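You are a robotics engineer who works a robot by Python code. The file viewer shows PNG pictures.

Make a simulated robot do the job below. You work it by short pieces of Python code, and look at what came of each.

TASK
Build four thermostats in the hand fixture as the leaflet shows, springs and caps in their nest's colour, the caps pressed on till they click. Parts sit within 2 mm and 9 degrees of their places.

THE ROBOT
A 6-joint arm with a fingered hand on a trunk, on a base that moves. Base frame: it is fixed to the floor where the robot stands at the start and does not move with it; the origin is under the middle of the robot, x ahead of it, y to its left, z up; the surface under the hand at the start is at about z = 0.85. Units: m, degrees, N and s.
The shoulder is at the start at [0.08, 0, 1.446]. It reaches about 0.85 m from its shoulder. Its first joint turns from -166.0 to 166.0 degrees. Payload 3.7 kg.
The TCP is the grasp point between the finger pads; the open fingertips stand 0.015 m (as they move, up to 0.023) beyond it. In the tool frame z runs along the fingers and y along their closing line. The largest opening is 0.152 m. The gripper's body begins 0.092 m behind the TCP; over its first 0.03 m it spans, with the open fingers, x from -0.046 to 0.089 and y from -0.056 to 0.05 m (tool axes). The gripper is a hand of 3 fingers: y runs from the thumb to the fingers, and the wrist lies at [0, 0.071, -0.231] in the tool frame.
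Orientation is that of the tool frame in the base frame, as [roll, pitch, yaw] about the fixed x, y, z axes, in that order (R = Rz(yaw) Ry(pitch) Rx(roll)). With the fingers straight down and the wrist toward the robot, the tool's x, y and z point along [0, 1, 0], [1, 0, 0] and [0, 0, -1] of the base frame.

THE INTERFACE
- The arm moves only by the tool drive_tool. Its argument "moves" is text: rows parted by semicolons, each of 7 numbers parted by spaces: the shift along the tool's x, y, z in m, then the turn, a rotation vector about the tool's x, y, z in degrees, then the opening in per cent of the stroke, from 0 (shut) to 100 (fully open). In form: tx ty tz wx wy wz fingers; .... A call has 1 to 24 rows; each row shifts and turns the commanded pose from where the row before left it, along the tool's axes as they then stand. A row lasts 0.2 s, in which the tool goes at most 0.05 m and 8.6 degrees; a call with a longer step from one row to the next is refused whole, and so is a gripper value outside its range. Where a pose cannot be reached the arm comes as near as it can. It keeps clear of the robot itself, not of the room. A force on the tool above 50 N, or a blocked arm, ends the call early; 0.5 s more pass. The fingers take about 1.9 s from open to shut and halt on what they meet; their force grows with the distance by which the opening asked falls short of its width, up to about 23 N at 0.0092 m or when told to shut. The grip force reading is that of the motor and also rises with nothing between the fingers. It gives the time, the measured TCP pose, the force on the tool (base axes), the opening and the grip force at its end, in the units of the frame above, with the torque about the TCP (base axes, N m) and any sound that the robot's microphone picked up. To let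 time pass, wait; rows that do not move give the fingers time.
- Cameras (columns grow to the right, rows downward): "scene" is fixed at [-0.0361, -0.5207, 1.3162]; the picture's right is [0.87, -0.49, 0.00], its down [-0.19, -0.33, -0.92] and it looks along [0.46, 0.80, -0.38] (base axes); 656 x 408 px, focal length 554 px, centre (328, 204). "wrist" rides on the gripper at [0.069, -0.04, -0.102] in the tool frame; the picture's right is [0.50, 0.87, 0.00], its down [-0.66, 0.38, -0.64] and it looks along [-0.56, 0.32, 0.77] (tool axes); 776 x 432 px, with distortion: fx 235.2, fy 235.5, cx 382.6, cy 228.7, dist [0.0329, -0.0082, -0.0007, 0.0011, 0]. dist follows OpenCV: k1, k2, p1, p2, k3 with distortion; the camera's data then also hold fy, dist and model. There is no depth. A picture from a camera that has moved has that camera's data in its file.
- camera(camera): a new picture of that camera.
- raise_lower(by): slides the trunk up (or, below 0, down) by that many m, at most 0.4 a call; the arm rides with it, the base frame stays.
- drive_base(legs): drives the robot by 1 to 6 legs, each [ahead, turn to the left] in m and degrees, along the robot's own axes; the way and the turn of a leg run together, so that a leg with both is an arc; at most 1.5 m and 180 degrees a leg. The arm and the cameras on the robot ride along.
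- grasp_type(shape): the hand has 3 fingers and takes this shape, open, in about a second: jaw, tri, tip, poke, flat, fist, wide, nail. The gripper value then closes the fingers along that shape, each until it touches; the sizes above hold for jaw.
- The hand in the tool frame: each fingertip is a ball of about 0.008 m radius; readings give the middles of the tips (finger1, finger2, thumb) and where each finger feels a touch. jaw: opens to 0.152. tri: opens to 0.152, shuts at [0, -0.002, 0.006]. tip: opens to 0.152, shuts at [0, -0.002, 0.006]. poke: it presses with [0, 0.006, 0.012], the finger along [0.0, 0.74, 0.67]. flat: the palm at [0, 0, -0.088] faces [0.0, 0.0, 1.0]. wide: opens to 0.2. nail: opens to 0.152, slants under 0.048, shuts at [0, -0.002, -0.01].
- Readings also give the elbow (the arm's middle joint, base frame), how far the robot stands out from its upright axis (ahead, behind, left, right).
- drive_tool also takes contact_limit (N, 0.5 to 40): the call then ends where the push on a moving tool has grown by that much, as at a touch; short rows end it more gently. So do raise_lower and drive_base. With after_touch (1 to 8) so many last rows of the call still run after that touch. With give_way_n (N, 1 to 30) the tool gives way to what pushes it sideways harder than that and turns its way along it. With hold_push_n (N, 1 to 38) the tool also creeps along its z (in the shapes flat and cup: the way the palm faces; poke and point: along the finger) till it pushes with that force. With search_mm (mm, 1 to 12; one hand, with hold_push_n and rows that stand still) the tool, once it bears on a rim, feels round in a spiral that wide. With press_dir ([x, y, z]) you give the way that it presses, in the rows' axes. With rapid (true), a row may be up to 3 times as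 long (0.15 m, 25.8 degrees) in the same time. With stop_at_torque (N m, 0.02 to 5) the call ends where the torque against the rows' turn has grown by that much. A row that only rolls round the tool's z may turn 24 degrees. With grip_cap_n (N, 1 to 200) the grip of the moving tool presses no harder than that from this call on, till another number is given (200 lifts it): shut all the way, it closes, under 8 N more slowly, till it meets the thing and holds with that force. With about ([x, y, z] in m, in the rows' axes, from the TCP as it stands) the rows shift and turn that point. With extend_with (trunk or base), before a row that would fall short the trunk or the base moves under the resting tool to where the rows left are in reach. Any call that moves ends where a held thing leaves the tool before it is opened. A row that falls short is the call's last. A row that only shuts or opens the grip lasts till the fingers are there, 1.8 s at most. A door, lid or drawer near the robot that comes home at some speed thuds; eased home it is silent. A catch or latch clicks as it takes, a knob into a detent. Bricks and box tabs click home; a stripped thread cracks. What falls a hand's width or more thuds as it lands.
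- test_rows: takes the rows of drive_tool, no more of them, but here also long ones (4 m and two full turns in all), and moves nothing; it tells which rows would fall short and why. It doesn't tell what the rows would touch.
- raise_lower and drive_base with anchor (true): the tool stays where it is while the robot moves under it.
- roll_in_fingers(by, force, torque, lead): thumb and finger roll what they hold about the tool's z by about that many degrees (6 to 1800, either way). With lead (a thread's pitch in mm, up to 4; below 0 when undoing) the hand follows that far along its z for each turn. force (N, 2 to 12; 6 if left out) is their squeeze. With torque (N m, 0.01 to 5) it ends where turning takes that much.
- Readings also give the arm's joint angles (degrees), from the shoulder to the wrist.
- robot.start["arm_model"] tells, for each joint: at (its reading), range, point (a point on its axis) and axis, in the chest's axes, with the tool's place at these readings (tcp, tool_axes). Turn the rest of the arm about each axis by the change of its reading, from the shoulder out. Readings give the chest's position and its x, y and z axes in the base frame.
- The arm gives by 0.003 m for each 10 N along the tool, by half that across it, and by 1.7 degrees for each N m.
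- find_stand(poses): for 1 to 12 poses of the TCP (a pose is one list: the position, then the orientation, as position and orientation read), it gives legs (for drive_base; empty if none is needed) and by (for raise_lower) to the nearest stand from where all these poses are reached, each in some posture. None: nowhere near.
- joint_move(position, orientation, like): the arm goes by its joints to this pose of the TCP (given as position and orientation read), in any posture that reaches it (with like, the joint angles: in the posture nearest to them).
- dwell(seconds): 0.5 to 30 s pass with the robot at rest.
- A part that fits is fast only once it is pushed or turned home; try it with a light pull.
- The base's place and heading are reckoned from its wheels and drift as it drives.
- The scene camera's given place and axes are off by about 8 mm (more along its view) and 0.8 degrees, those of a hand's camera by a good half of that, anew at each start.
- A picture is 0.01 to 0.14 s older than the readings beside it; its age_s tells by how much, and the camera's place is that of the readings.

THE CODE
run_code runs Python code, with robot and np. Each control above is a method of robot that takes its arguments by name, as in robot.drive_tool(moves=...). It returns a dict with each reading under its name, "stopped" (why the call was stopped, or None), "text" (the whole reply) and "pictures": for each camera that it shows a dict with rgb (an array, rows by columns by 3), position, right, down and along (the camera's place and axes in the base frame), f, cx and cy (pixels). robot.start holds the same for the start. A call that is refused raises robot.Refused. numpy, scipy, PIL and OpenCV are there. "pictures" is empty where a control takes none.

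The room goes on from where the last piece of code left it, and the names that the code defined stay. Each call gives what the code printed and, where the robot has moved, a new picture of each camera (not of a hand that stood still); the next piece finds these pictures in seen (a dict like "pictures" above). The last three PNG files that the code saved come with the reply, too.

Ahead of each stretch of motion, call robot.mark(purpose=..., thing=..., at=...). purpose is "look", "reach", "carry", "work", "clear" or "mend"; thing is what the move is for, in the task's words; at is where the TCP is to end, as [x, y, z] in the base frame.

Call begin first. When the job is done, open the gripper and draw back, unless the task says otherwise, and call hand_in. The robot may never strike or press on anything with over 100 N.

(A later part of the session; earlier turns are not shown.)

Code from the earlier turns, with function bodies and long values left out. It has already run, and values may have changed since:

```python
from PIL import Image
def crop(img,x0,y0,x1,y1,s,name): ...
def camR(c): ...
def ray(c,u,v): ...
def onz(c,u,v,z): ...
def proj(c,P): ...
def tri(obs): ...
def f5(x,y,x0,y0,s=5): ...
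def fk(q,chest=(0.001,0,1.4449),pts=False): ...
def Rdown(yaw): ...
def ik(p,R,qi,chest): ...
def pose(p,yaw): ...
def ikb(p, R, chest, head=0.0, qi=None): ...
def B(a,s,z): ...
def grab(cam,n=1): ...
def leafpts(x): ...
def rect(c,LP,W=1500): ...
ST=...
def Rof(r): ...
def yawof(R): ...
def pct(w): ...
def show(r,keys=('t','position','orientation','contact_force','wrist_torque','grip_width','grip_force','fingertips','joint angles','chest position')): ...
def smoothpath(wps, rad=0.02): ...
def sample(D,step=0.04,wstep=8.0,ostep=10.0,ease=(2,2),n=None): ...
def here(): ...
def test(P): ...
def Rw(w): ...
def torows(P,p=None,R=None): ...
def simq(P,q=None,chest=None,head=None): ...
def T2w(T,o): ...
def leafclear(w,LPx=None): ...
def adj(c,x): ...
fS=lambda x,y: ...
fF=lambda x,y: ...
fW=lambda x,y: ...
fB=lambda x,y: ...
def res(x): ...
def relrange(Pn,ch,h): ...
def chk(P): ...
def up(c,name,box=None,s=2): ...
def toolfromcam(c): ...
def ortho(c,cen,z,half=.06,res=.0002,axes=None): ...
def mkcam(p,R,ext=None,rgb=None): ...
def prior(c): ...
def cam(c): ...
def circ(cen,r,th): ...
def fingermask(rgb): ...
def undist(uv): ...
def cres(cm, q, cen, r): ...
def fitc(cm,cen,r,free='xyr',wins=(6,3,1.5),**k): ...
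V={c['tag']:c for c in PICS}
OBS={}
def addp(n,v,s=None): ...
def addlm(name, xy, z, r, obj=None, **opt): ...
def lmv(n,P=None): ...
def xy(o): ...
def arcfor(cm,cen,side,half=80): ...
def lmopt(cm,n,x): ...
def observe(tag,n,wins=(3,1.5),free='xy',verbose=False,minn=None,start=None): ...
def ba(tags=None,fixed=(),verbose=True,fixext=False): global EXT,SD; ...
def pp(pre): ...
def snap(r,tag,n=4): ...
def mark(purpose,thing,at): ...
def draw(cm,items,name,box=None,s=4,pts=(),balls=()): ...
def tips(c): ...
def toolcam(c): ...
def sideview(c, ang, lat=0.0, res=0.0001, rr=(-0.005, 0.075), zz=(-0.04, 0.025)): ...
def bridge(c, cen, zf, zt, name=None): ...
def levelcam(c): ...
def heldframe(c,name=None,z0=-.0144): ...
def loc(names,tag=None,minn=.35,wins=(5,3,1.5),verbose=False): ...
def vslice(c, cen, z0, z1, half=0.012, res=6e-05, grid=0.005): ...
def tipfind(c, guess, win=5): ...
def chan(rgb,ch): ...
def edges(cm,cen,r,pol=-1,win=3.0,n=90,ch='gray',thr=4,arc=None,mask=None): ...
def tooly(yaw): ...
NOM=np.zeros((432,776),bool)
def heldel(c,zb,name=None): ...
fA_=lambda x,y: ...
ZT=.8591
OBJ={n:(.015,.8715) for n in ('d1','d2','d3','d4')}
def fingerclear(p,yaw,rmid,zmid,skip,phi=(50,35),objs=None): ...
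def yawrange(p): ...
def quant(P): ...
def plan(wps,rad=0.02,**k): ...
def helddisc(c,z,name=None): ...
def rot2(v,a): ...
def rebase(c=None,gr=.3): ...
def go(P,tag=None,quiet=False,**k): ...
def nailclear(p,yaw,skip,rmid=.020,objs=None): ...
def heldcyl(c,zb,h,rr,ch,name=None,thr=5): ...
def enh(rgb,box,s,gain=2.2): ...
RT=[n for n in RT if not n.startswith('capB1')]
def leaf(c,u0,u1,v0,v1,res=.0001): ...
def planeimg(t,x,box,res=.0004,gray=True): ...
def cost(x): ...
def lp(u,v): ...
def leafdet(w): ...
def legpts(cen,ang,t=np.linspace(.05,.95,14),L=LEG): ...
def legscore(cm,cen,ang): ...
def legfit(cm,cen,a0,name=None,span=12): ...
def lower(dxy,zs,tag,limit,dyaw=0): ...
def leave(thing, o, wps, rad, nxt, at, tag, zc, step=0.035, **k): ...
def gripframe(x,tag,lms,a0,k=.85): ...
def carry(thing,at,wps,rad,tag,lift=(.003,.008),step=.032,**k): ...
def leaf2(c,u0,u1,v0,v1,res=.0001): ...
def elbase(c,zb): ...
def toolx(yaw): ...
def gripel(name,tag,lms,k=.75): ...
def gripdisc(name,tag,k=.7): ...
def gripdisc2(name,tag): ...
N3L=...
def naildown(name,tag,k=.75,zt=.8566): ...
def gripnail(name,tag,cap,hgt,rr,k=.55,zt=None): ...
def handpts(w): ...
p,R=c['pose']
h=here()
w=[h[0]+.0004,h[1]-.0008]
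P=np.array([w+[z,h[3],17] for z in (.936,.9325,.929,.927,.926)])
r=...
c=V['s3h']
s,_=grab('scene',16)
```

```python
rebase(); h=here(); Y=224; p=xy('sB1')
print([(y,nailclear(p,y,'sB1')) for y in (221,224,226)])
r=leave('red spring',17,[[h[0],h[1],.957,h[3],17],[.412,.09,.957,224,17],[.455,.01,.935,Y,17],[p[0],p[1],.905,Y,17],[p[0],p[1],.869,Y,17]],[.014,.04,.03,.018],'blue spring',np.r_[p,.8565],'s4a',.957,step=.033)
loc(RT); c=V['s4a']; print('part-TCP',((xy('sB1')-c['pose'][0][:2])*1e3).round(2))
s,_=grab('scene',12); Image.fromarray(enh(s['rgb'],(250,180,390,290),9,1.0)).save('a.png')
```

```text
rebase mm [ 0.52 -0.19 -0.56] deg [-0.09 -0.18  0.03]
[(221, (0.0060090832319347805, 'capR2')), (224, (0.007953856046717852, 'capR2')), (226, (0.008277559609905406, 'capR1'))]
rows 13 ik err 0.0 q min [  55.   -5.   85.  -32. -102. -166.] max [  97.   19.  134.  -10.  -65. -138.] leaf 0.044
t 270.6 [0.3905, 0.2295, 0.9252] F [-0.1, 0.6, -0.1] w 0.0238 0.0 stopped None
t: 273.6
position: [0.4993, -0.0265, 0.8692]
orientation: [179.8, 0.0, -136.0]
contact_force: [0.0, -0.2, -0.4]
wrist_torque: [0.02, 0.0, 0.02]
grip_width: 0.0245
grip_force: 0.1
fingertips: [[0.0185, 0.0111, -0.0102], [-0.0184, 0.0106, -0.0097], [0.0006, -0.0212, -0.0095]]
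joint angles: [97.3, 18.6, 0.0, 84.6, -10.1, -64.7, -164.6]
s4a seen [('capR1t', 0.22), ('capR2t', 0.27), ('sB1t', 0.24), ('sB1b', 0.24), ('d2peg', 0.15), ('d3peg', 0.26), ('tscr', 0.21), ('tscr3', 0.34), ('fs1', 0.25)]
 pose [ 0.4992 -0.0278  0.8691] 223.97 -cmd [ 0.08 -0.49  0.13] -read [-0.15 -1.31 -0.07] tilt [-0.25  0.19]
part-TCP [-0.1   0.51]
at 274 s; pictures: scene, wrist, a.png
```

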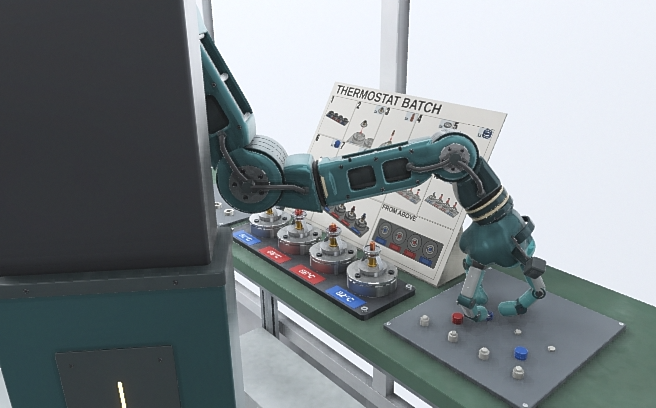

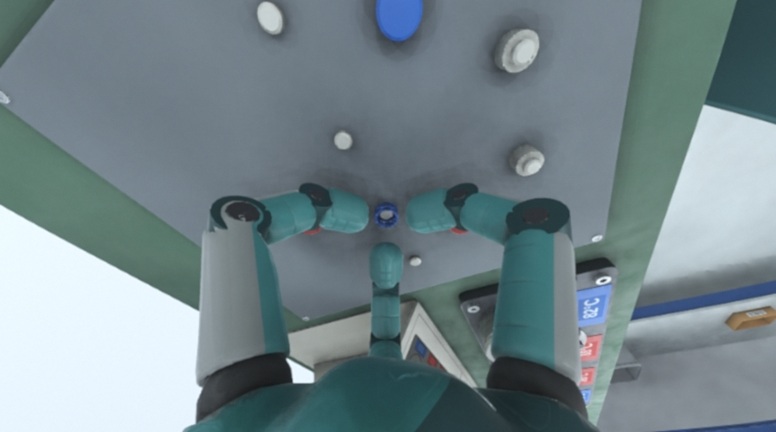

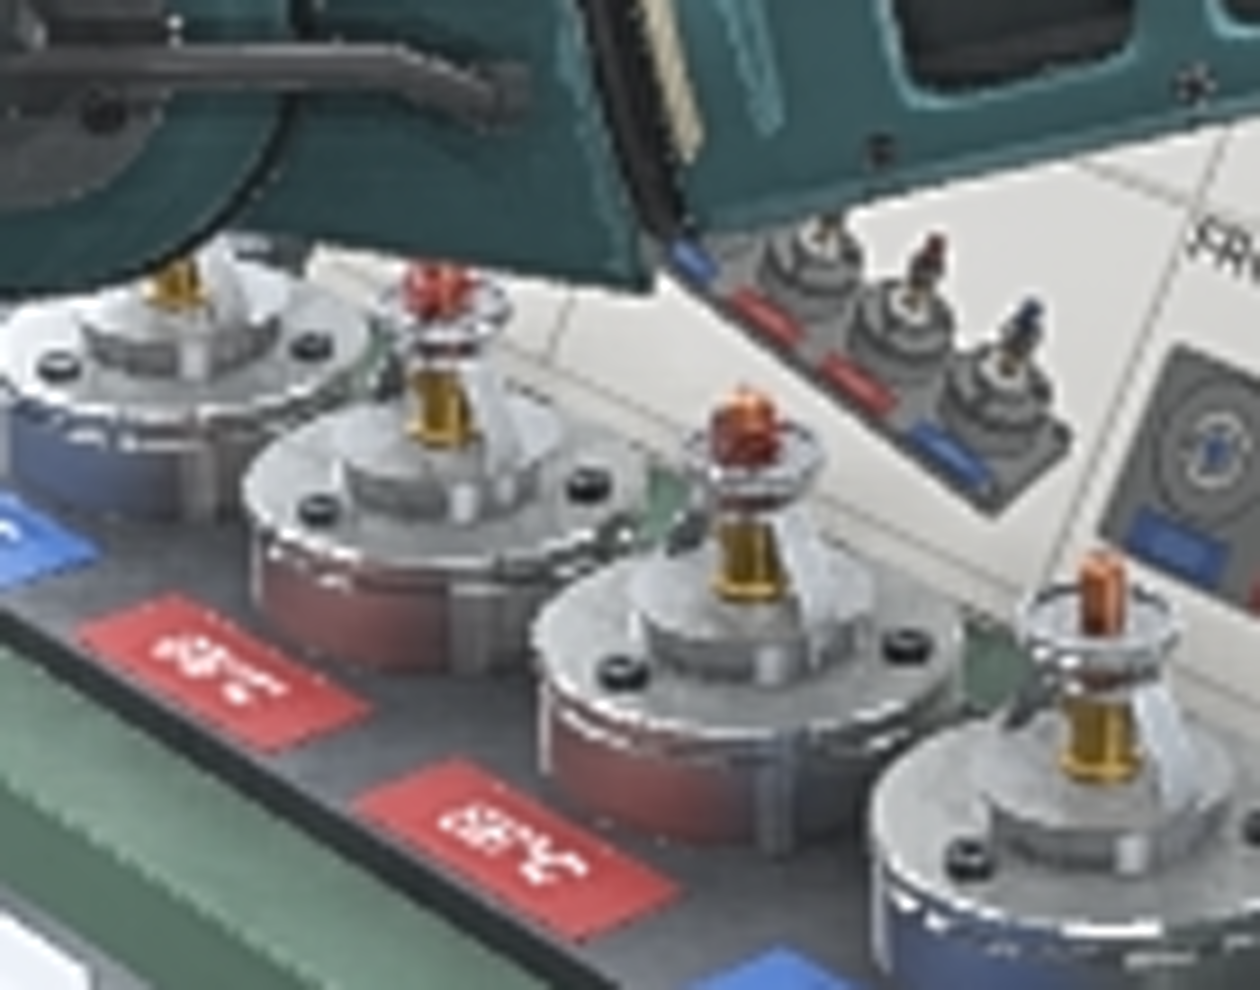

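```python
r=naildown('sB1','s4b',k=.9,zt=.8564)
```

```text
rebase mm [ 0.08 -0.49  0.13] deg [ 0.19  0.25 -0.03]
t: 274.9
position: [0.4998, -0.0279, 0.8565]
orientation: [-179.8, 0.2, -136.1]
contact_force: [-0.5, 0.1, -0.4]
wrist_torque: [0.02, 0.04, -0.01]
grip_width: 0.0248
grip_force: 0.0
fingertips: [[0.0175, 0.0111, -0.0094], [-0.0184, 0.0106, -0.0097], [0.0006, -0.0212, -0.0095]]
touch: [[0.0195, 0.0112, -0.0023], -, -]
joint angles: [97.2, 18.0, 0.0, 82.6, -10.5, -61.7, -163.7]
s4b seen [('capR1t', 0.26), ('capR2t', 0.18), ('capB2b', 0.63), ('sB1t', 0.17), ('sB1b', 0.35), ('d2peg', 0.29), ('d3peg', 0.3), ('tscr', 0.21), ('tscr3', 0.38), ('fs1', 0.25)]
 pose [ 0.4993 -0.0268  0.8564] 223.87 -cmd [0.23 0.51 0.02] -read [-0.5   1.07 -0.08] tilt [0.27 0.01]
part-TCP [-0.25 -0.48]
at 275 s; pictures: scene, wrist, a.png
```

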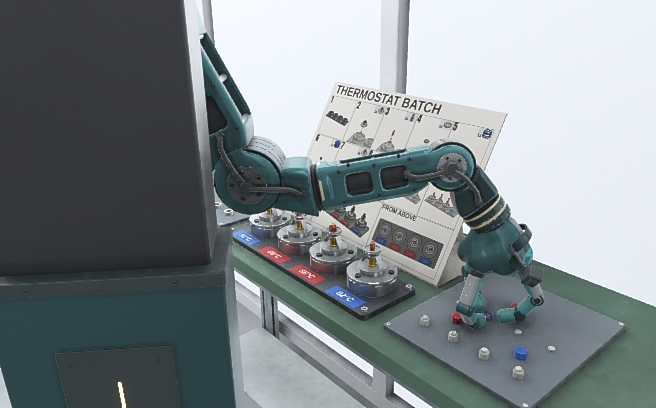

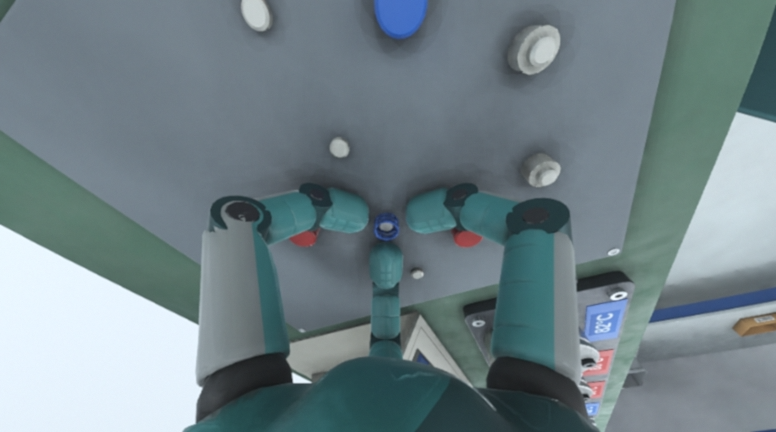

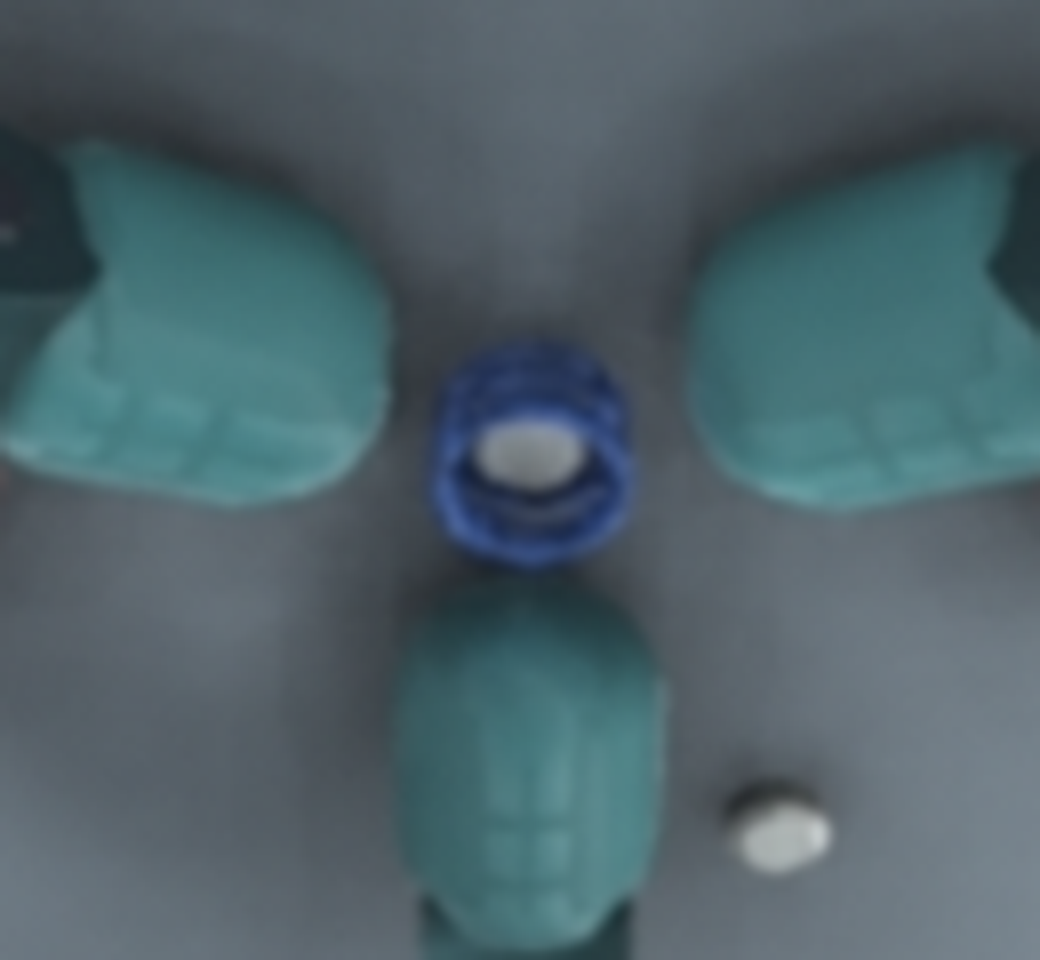

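```python
OBS.pop(('s4b','capB2b'),None)
zb,x,b=gripnail('sB1','s4c',5.5,.0082,.007)
r=ST['r']
if r['grip_force']>3 and r.get('touch') is not None:
    rebase(); h=here()
    mark('carry','blue spring',np.r_[xy('F4'),.926])
    P=np.array([[h[0],h[1],h[2]+d,h[3],0] for d in (.002,.005,.009,.014,.018)])
    r=go(P,'s4d'); V['s4d']['rgb']=grab('wrist',12)[0]['rgb']; x,b=heldcyl(V['s4d'],zb,.0082,.007,'blue')
    Image.fromarray(np.hstack([enh(V[t]['rgb'],(365,195,410,250),9,g) for t,g in (('s4c',1.8),('s4d',1.8),('s2e',1.8),('s1e',1.8))])).save('a.png')
```

```text
rebase mm [0.23 0.51 0.02] deg [ 0.02 -0.27 -0.12]
t: 276.2
position: [0.4998, -0.0278, 0.856]
orientation: [-179.8, 0.2, -136.1]
contact_force: [-0.1, -0.4, 0.8]
mean force: [0.04, -0.19, 0.84]
wrist_torque: [0.01, 0.02, 0.0]
grip_width: 0.0113
grip_force: 5.3
fingertips: [[0.011, 0.0064, -0.0109], [-0.012, 0.0072, -0.0111], [0.0003, -0.0133, -0.0093]]
touch: [[0.0049, 0.0038, -0.0096], [-0.0071, 0.0027, -0.0104], [-0.0007, -0.0067, -0.0089]]
joint angles: [97.2, 18.0, 0.0, 82.6, -10.5, -61.6, -163.8]
s4c seen [('capR1t', 0.31), ('capR2t', 0.19), ('capB2b', 0.61), ('d2peg', 0.28), ('d3peg', 0.36), ('tscr', 0.25), ('tscr3', 0.25), ('fs1', 0.22)]
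 pose [ 0.4993 -0.0268  0.8558] 223.89 -cmd [ 0.02  0.05 -0.59] -read [-0.48  1.02 -0.17] tilt [0.28 0.04]
part-TCP [-0.23 -0.52]
s4c top [ 0.29  0.85 11.17  7.  ] 12 0.18 foot [0.22 0.85 2.97 7.  ] 10 0.18
rebase mm [ 0.02  0.05 -0.59] deg [ 0.04 -0.28 -0.07]
t: 277.6
position: [0.4998, -0.0267, 0.8729]
orientation: [179.9, 0.0, -135.9]
contact_force: [0.0, -1.1, 0.6]
wrist_torque: [0.02, 0.03, -0.05]
grip_width: 0.011
grip_force: 4.9
fingertips: [[0.0105, 0.0058, -0.0093], [-0.012, 0.0072, -0.0111], [0.0003, -0.0133, -0.0093]]
touch: [[0.0056, 0.0036, -0.0098], [-0.0076, 0.0025, -0.0104], [-0.0007, -0.0064, -0.0092]]
joint angles: [97.2, 18.6, 0.0, 85.7, -10.1, -65.6, -164.6]
s4d top [ 0.28  1.32 11.17  7.  ] 12 0.08 foot [-1.28  0.86  2.97  7.  ] 10 0.22
at 278 s; pictures: scene, wrist, b.png, a.png
```

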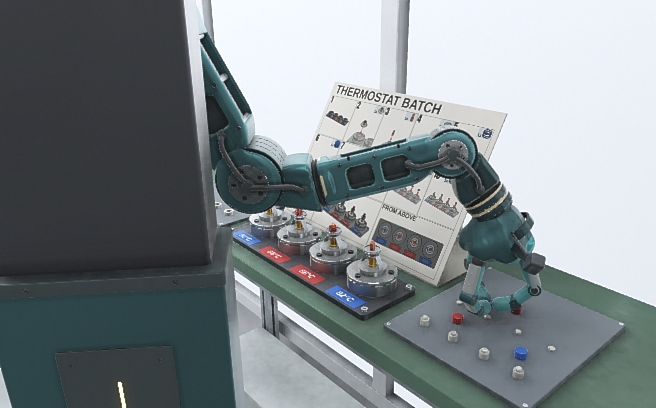

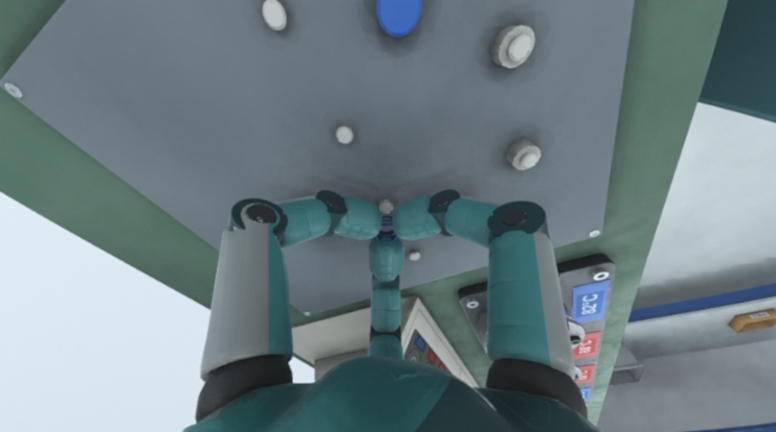

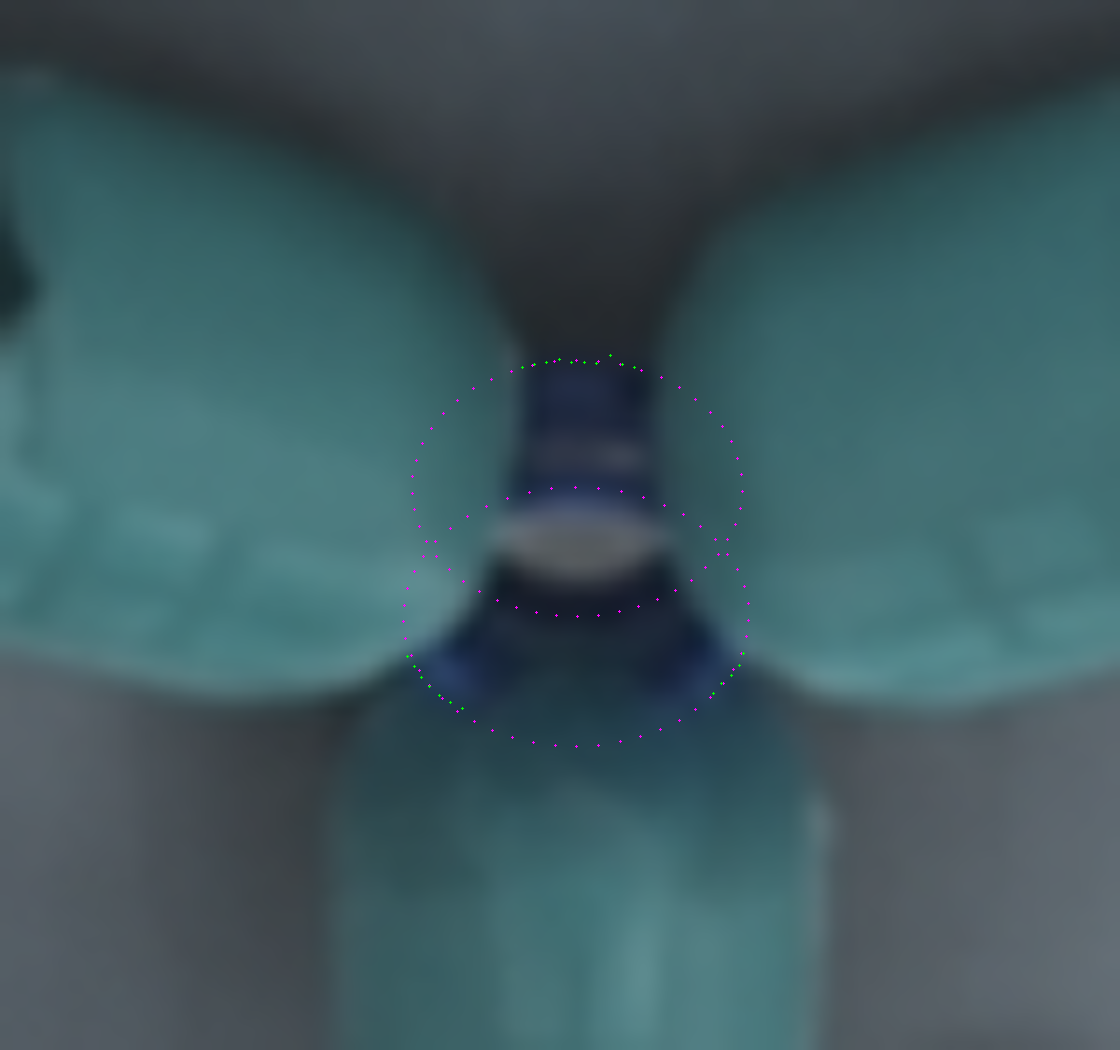

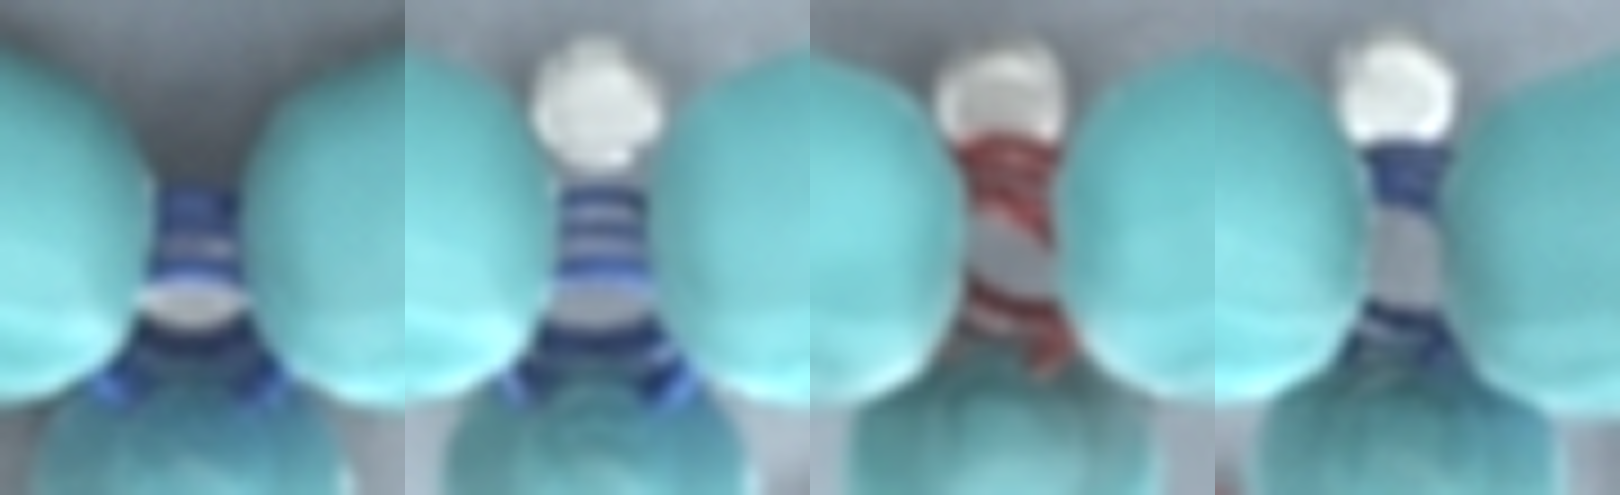

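```python
OBS.pop(('s4c','capB2b'),None)
h=here()
r=go(np.array([np.r_[h[:4],0]]*3),'s4e',grip_cap_n=2.5); V['s4e']['rgb']=grab('wrist',12)[0]['rgb']; x,b=heldcyl(V['s4e'],zb,.0082,.007,'blue')
ims=[enh(V[t]['rgb'],(368,200,405,246),12,g) for t,g in (('s4c',1.8),('s4d',1.8),('s4e',1.8))]
im=np.hstack(ims); im[::48,::4]=(255,0,0); Image.fromarray(im).save('a.png')
```

```text
t: 278.8
position: [0.4998, -0.0267, 0.8726]
orientation: [179.8, 0.0, -135.9]
contact_force: [0.5, 0.3, -0.7]
mean force: [-0.1, 0.01, 0.17]
wrist_torque: [0.04, -0.01, 0.0]
grip_width: 0.0
grip_force: 2.1
fingertips: [[0.0082, 0.0039, -0.0092], [-0.0078, 0.0041, -0.0095], [0.0003, -0.0087, -0.0107]]
joint angles: [97.2, 18.6, 0.0, 85.6, -10.1, -65.6, -164.6]
stopped in row 3: the held thing left the tool; the commanded pose is now the measured one
s4e top None 0 9 foot None 0 9
at 279 s; pictures: scene, wrist, a.png
```

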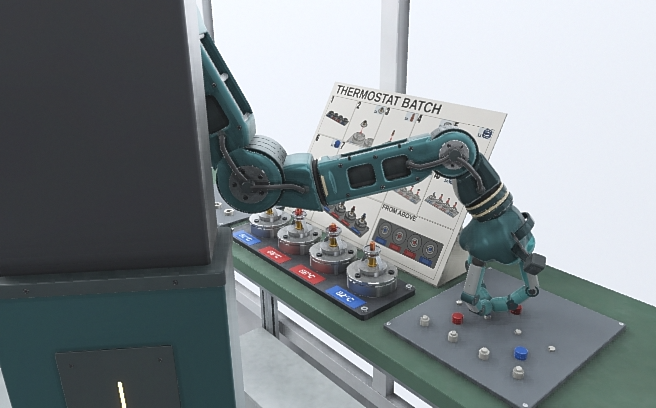

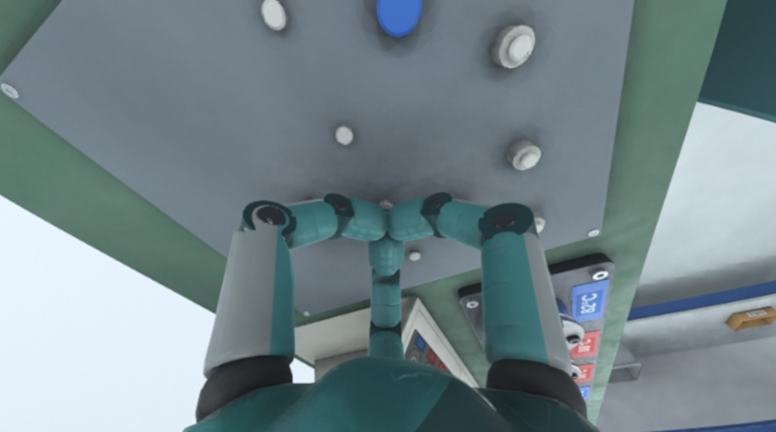

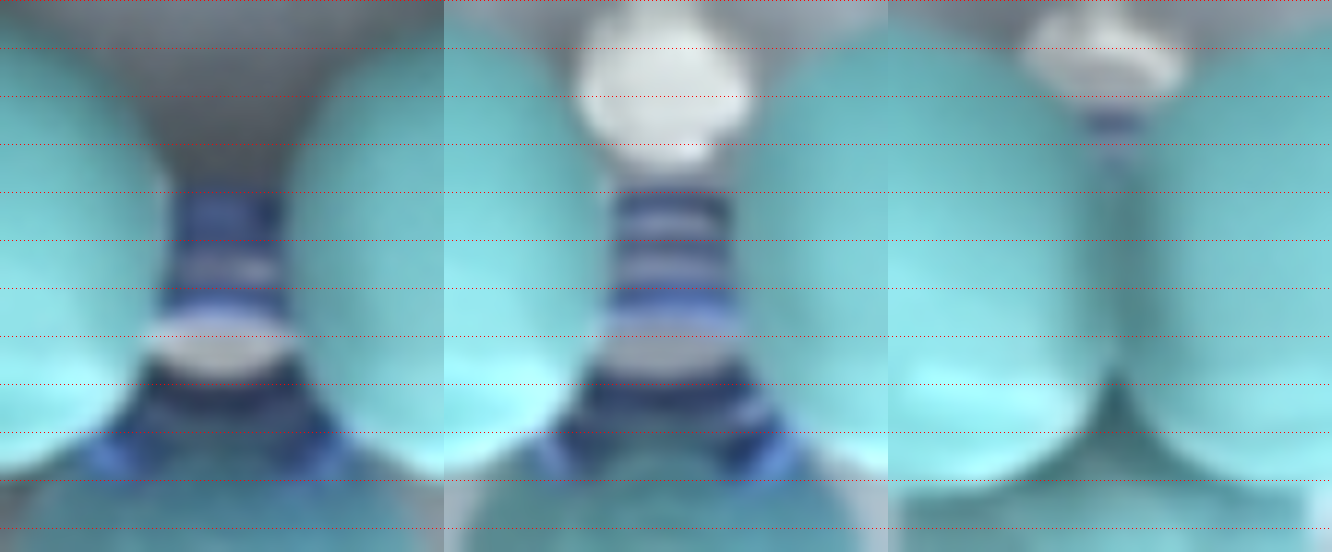

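```python
s,_=grab('scene',24); Image.fromarray(enh(s['rgb'],(455,285,535,345),14,1.5)).save('a.png'); print(ST['r']['text'])
```

```text
t: 278.8
position: [0.4998, -0.0267, 0.8726]
orientation: [179.8, 0.0, -135.9]
contact_force: [0.5, 0.3, -0.7]
mean force: [-0.1, 0.01, 0.17]
wrist_torque: [0.04, -0.01, 0.0]
grip_width: 0.0
grip_force: 2.1
shape: nail
fingertips: [[0.0082, 0.0039, -0.0092], [-0.0078, 0.0041, -0.0095], [0.0003, -0.0087, -0.0107]]
joint angles: [97.2, 18.6, 0.0, 85.6, -10.1, -65.6, -164.6]
elbow: [0.2276, 0.1598, 1.0697]
joints allow a turn about the tool's z of: [140.0, 0.0]
trunk travel left (down, up): [-0.747, 0.093]
robot x, y, heading: [0.0723, 0.1652, 65.5]
stands out: [0.268, 0.268, 0.304, 0.532]
chest position: [0.073, 0.1621, 1.3863]
chest axes: [[0.4126, 0.9109, 0.0], [-0.9109, 0.4126, 0.0001], [0.0001, -0.0001, 1.0]]
stopped in row 3: the held thing left the tool; the commanded pose is now the measured one
at 279 s; pictures: a.png
```

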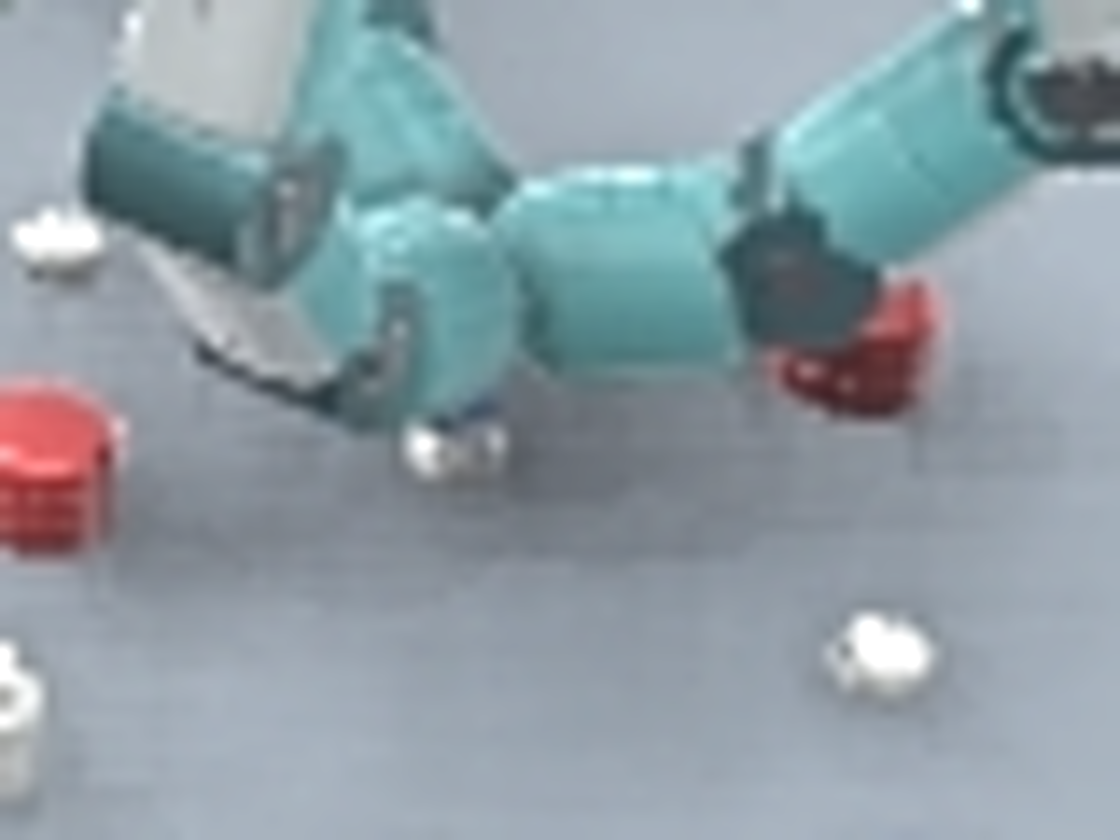

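```python
ST['p']=V['s4d']['pose'][0].copy() if 'pose' in V['s4d'] else ST['p']
h=here(); mark('mend','blue spring',h[:3])
r=go(np.array([np.r_[h[:4],17]]*2),'s4f'); loc(RT); c=V['s4f']; c['rgb']=grab('wrist',16)[0]['rgb']
Image.fromarray(enh(c['rgb'],(350,185,425,250),14,1.8)).save('a.png')
s,_=grab('scene',24); Image.fromarray(enh(s['rgb'],(465,295,510,330),24,1.4)).save('b.png')
```

```text
t: 279.9
position: [0.4998, -0.0267, 0.8726]
orientation: [179.8, 0.0, -135.9]
contact_force: [-0.6, -0.1, 0.3]
mean force: [0.3, 0.03, -0.05]
wrist_torque: [-0.02, -0.01, 0.01]
grip_width: 0.0242
grip_force: 0.1
fingertips: [[0.0182, 0.01, -0.0102], [-0.0182, 0.0095, -0.0101], [0.0, -0.0212, -0.01]]
joint angles: [97.2, 18.6, 0.0, 85.6, -10.1, -65.6, -164.6]
s4f seen [('capB2b', 0.56), ('d2peg', 0.21), ('d3peg', 0.31), ('tscr', 0.23), ('tscr2', 0.31), ('tscr3', 0.25), ('fs1', 0.22)]
 pose [ 0.4993 -0.0269  0.8736] 223.96 -cmd [-0.47 -0.16  0.96] -read [-0.47 -0.16  0.96] tilt [-0.11  0.17]
at 280 s; pictures: scene, wrist, a.png, b.png
```

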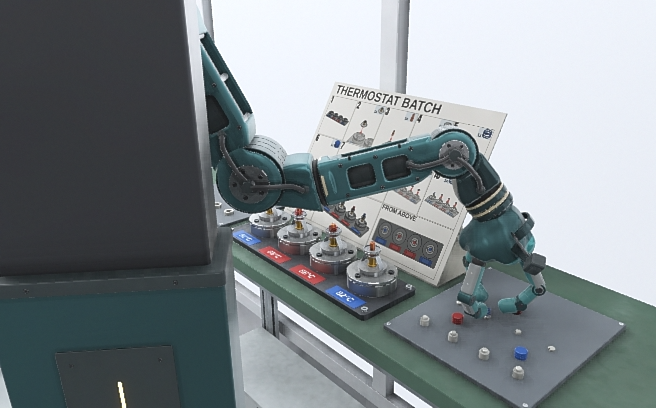

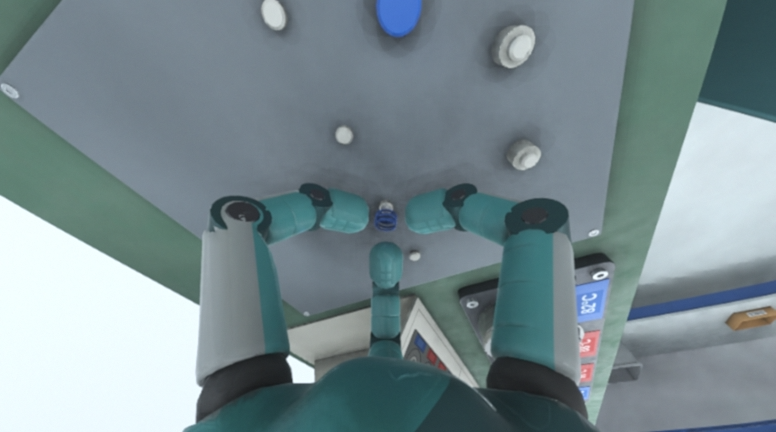

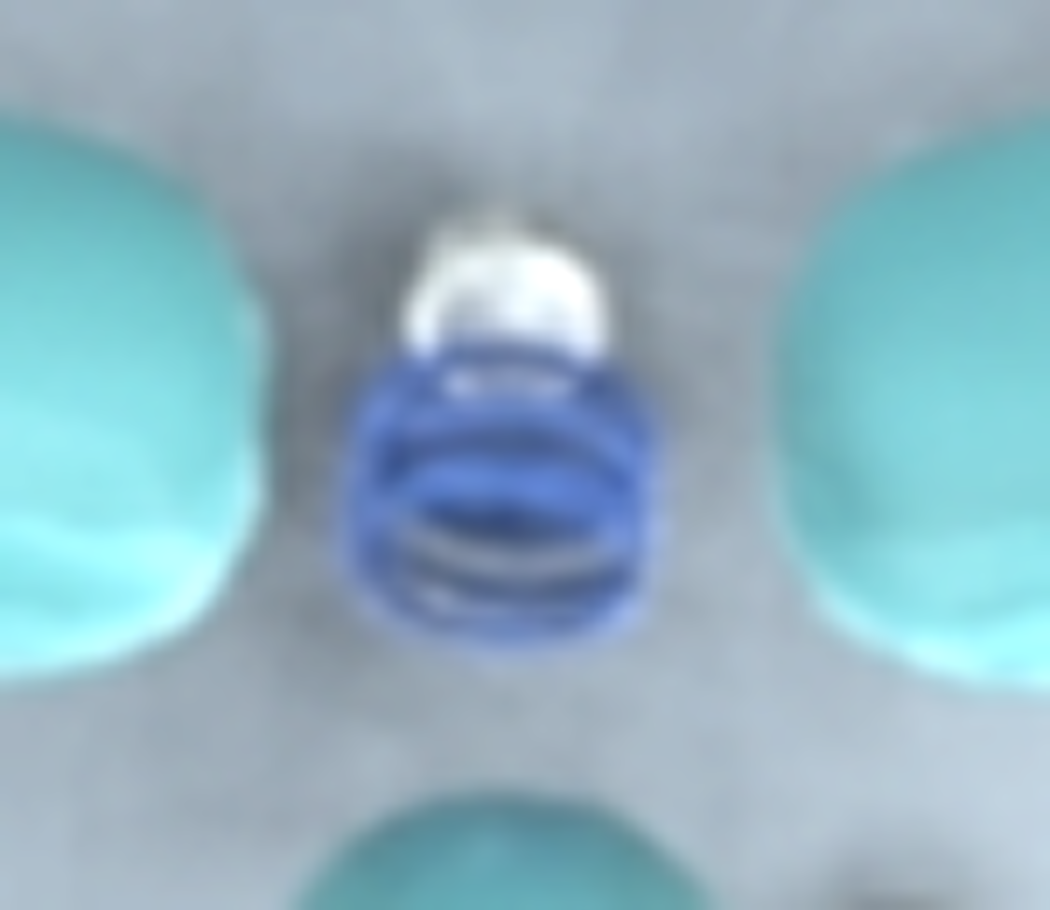

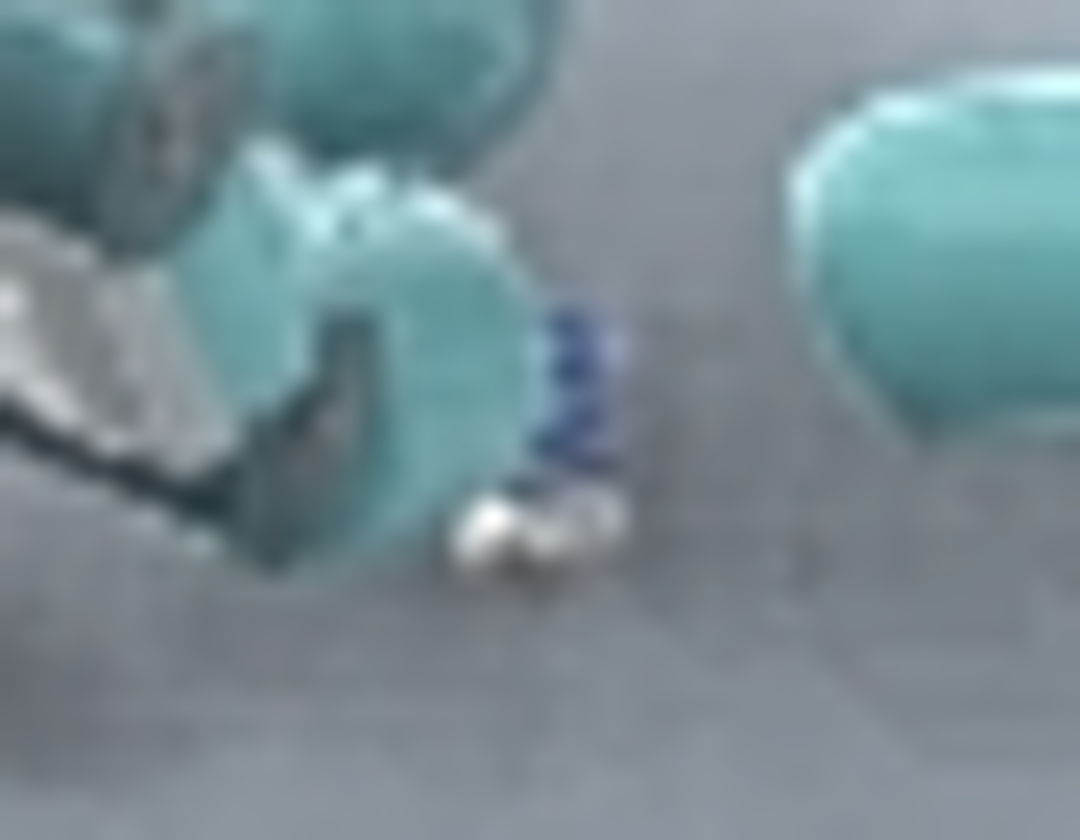

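```python
OBS.pop(('s4f','capB2b'),None)
c=V['s4f']; cm=cam(c)
pg,E,e=fitc(cm,np.r_[xy('sB1peg'),.8617],.0037,free='xy',wins=(3,1.5),thr=8,n=30,arc=arcfor(cm,xy('sB1peg'),'near',100),mask=NOM); print('peg',pg,xy('sB1peg'),xy('sB1'))
def springmodel(b,th,ph):
    ax=np.array([np.sin(th)*np.cos(ph),np.sin(th)*np.sin(ph),np.cos(th)]); e1=np.cross(ax,[0,0,1.]); e1/=np.linalg.norm(e1); e2=np.cross(ax,e1)
    B0=np.r_[b,.8589+.007*np.sin(th)]; a=np.linspace(0,2*np.pi,60); C=np.outer(np.cos(a),e1)+np.outer(np.sin(a),e2)
    return B0+.007*C,B0+ax*.0081+.007*C,B0+ax*.0081
u74=np.array([np.cos(np.radians(73)),np.sin(np.radians(73))])
bo,to,tc=springmodel(xy('sB1')+.008*u74,np.radians(14),np.radians(73)); print(tc)
draw(dict(cm,rgb=(255*np.clip(cm['rgb']/255*1.7,0,1)).astype(np.uint8)),[pg],'a.png',(355,190,420,245),16,pts=[proj(cm,bo),proj(cm,to)])
def nailclear2(p,yaw,dz,rmid,objs):
    m=[]; th=np.linspace(0,2*np.pi,60)
    for ta in (30,150,270):
        a=np.radians(yaw-ta); u=np.array([np.cos(a),np.sin(a),0]); o=np.r_[p[:2],ZT+dz]
        K=[o+u*rmid+[0,0,.0085],o+u*(rmid+.022)+[0,0,.013],o+u*(rmid+.040)+[0,0,.034]]
        for n,(rr,zt) in objs.items():
            Q=circ(np.r_[xy(n),zt],rr,th)
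            m.append((round(1e3*min(float(np.linalg.norm(Q-A-np.clip((Q-A)@(Bq-A)/((Bq-A)@(Bq-A)),0,1)[:,None]*(Bq-A),axis=1).min()-rad) for A,Bq,rad in ((K[0],K[1],.010),(K[1],K[2],.009))),1),n))
    return sorted(m)[:2]
O={k:v for k,v in OBJ.items() if k!='sB1peg'}
for d in (0,.009,.0125):
    for dz in (0,.004):
        print(d,dz,[(y,rm,nailclear2(xy('sB1')+d*u74,y,dz,rm,O)) for y in (224,) for rm in (.021,.014)])
print([(y,nailclear2(xy('sB1')+.0125*u74,y,.004,.021,O)) for y in (164,170,218,221,226)])
```

```text
peg [ 0.4984 -0.0283  0.8617  0.0037] [ 0.4988 -0.0269] [ 0.4991 -0.0273]
[ 0.502  -0.0178  0.8685]
0 0 [(224, 0.021, [(7.6, 'capR2'), (9.3, 'capR1')]), (224, 0.014, [(8.0, 'capR2'), (9.7, 'capR1')])]
0 0.004 [(224, 0.021, [(8.6, 'capR2'), (10.2, 'capR1')]), (224, 0.014, [(9.1, 'capR2'), (10.8, 'capR1')])]
0.009 0 [(224, 0.021, [(0.3, 'capR2'), (1.8, 'capR1')]), (224, 0.014, [(1.8, 'capR2'), (3.4, 'capR1')])]
0.009 0.004 [(224, 0.021, [(2.1, 'capR2'), (3.4, 'capR1')]), (224, 0.014, [(3.5, 'capR2'), (4.9, 'capR1')])]
0.0125 0 [(224, 0.021, [(-2.3, 'capR2'), (-0.9, 'capR1')]), (224, 0.014, [(0.1, 'capR2'), (1.6, 'capR1')])]
0.0125 0.004 [(224, 0.021, [(0.1, 'capR2'), (1.2, 'capR1')]), (224, 0.014, [(2.0, 'capR2'), (3.3, 'capR1')])]
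[(164, [(6.6, 'sR1peg'), (14.8, 'capR1')]), (170, [(9.5, 'sR1peg'), (11.3, 'capR2')]), (218, [(-2.3, 'capR2'), (4.8, 'capR1')]), (221, [(-1.3, 'capR2'), (3.0, 'capR1')]), (226, [(0.1, 'capR1'), (1.1, 'capR2')])]
at 280 s; pictures: a.png
```

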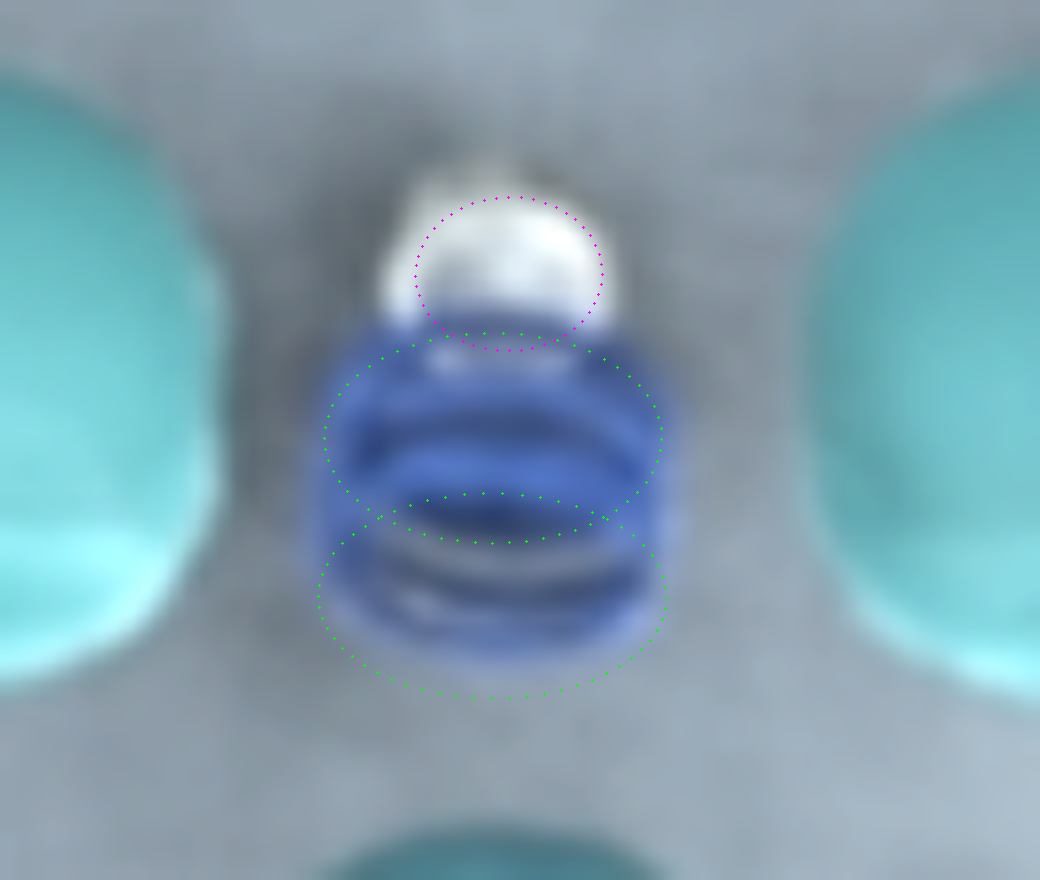

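```python
SP=xy('sB1')+.0083*u74+np.array([-.0002,0])
rebase(); h=here(); T=SP-.0004*toolx(h[3])
mark('mend','blue spring',np.r_[T,.8608])
P=np.array([[h[0]+(T[0]-h[0])*a,h[1]+(T[1]-h[1])*a,z,h[3],17] for a,z in ((.45,.873),(.85,.8712),(.97,.868),(.97,.8648),(.97,.8622),(.97,.861))])
r=go(P,'s4g',contact_limit=2)
RT2=[n for n in RT if not n.startswith('capB2')]; loc(RT2); c=V['s4g']; c['rgb']=grab('wrist',12)[0]['rgb']; cm=cam(c)
bo,to,tc=springmodel(xy('sB1')+.0066*u74,np.radians(14),np.radians(73)); print('spring-TCP',((SP-c['pose'][0][:2])*1e3).round(2))
draw(dict(cm,rgb=(255*np.clip(cm['rgb']/255*1.7,0,1)).astype(np.uint8)),[np.r_[xy('sB1'),.8617,.0037]],'a.png',(355,190,420,255),16,pts=[proj(cm,bo),proj(cm,to)]);
```

```text
rebase mm [-0.47 -0.16  0.96] deg [0.17 0.11 0.02]
t: 281.4
position: [0.5008, -0.0204, 0.8605]
orientation: [179.7, 0.1, -136.0]
contact_force: [0.6, -0.1, -0.4]
wrist_torque: [0.02, 0.02, 0.02]
grip_width: 0.0242
grip_force: 0.1
fingertips: [[0.0182, 0.01, -0.0102], [-0.0182, 0.0095, -0.0101], [0.0, -0.0212, -0.01]]
joint angles: [96.2, 18.1, 0.0, 83.6, -11.0, -63.4, -163.0]
s4g seen [('d2peg', 0.12), ('d3peg', 0.26), ('tscr', 0.19), ('tscr3', 0.17), ('fs1', 0.18)]
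 pose [ 0.5011 -0.0196  0.8607] 223.98 -cmd [-0.51 -0.27 -0.27] -read [0.25 0.81 0.23] tilt [-0.21  0.21]
spring-TCP [0.29 0.23]
at 281 s; pictures: scene, wrist, a.png
```

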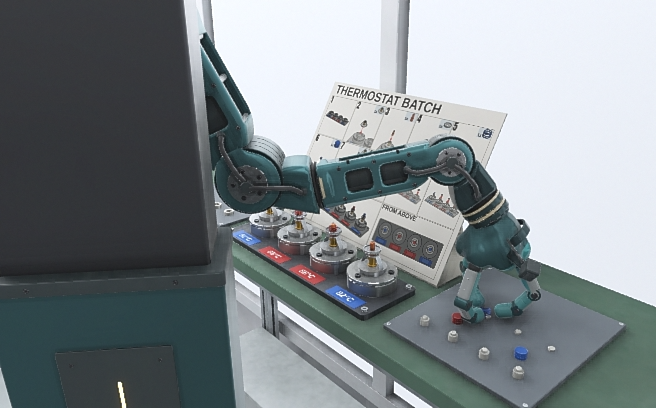

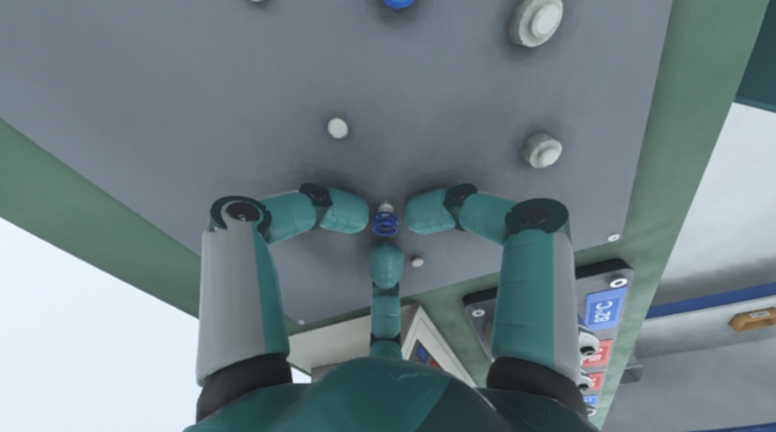

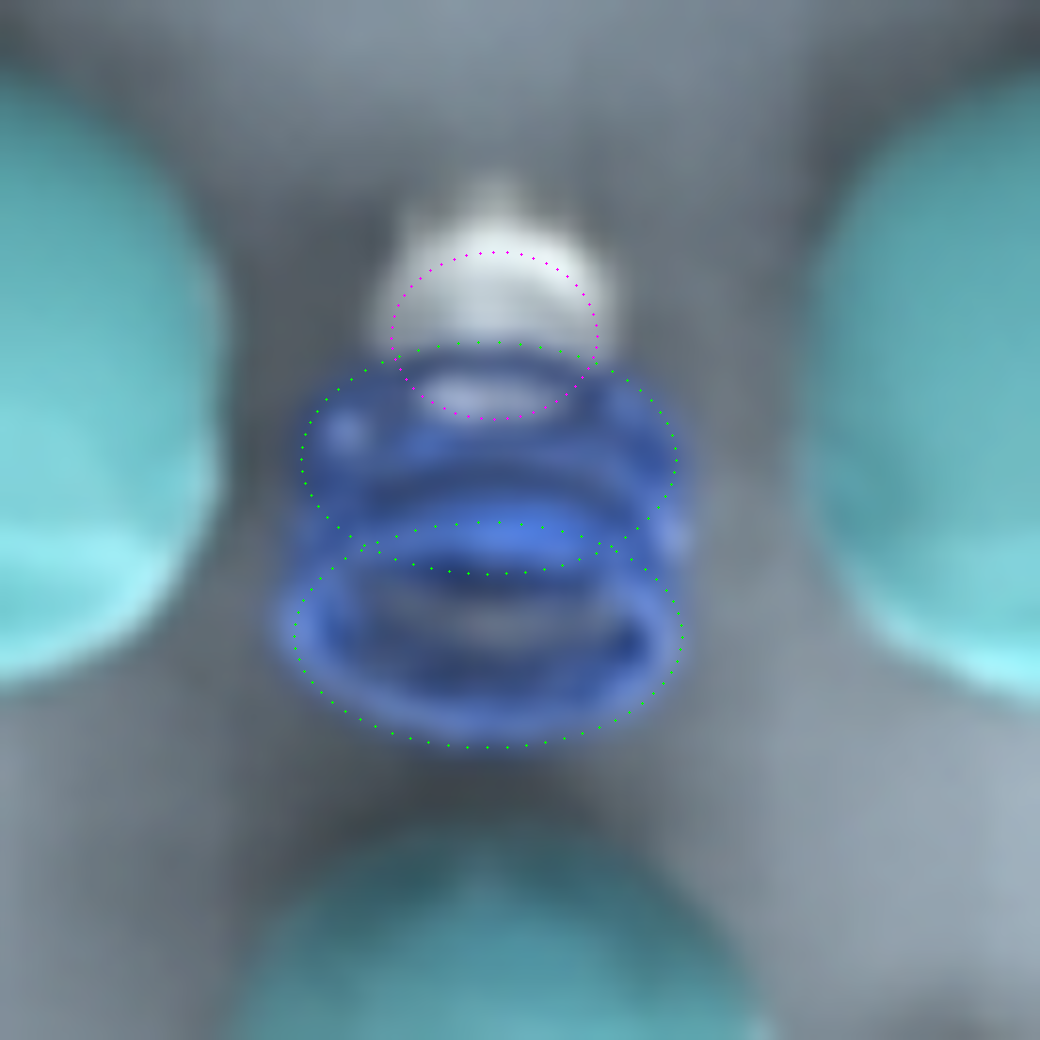

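```python
rebase(); h=here()
r=go(np.array([np.r_[h[:4],0]]*4),'s4h',grip_cap_n=6); loc(RT2); V['s4h']['rgb']=grab('wrist',12)[0]['rgb']
ims=[enh(V[t]['rgb'],(365,198,408,246),12,g) for t,g in (('s4g',1.8),('s4h',1.8),('s2e',1.8))]
im=np.hstack(ims); im[::48,::4]=(255,0,0); Image.fromarray(im).save('a.png')
```

```text
rebase mm [-0.51 -0.27 -0.27] deg [0.21 0.21 0.04]
t: 282.6
position: [0.5014, -0.0197, 0.8597]
orientation: [179.8, 0.1, -136.0]
contact_force: [-0.2, -0.3, 1.2]
mean force: [-0.02, 0.19, 0.5]
wrist_torque: [0.0, -0.02, -0.01]
grip_width: 0.0099
grip_force: 4.1
fingertips: [[0.0104, 0.006, -0.01], [-0.0115, 0.007, -0.0101], [-0.0005, -0.0116, -0.0107]]
touch: [[0.0046, 0.0036, -0.0042], [-0.0082, 0.0036, -0.0038], [0.0018, -0.0069, -0.0052]]
joint angles: [96.1, 18.1, 0.0, 83.7, -11.1, -63.4, -162.9]
s4h seen [('d1peg', 0.3), ('d2peg', 0.14), ('d3peg', 0.17), ('tscr', 0.23), ('tscr3', 0.14), ('fs1', 0.21)]
 pose [ 0.5015 -0.0198  0.8612] 223.96 -cmd [ 0.44 -0.17  0.43] -read [ 0.09 -0.06  1.46] tilt [-0.13  0.16]
at 283 s; pictures: scene, wrist, a.png
```

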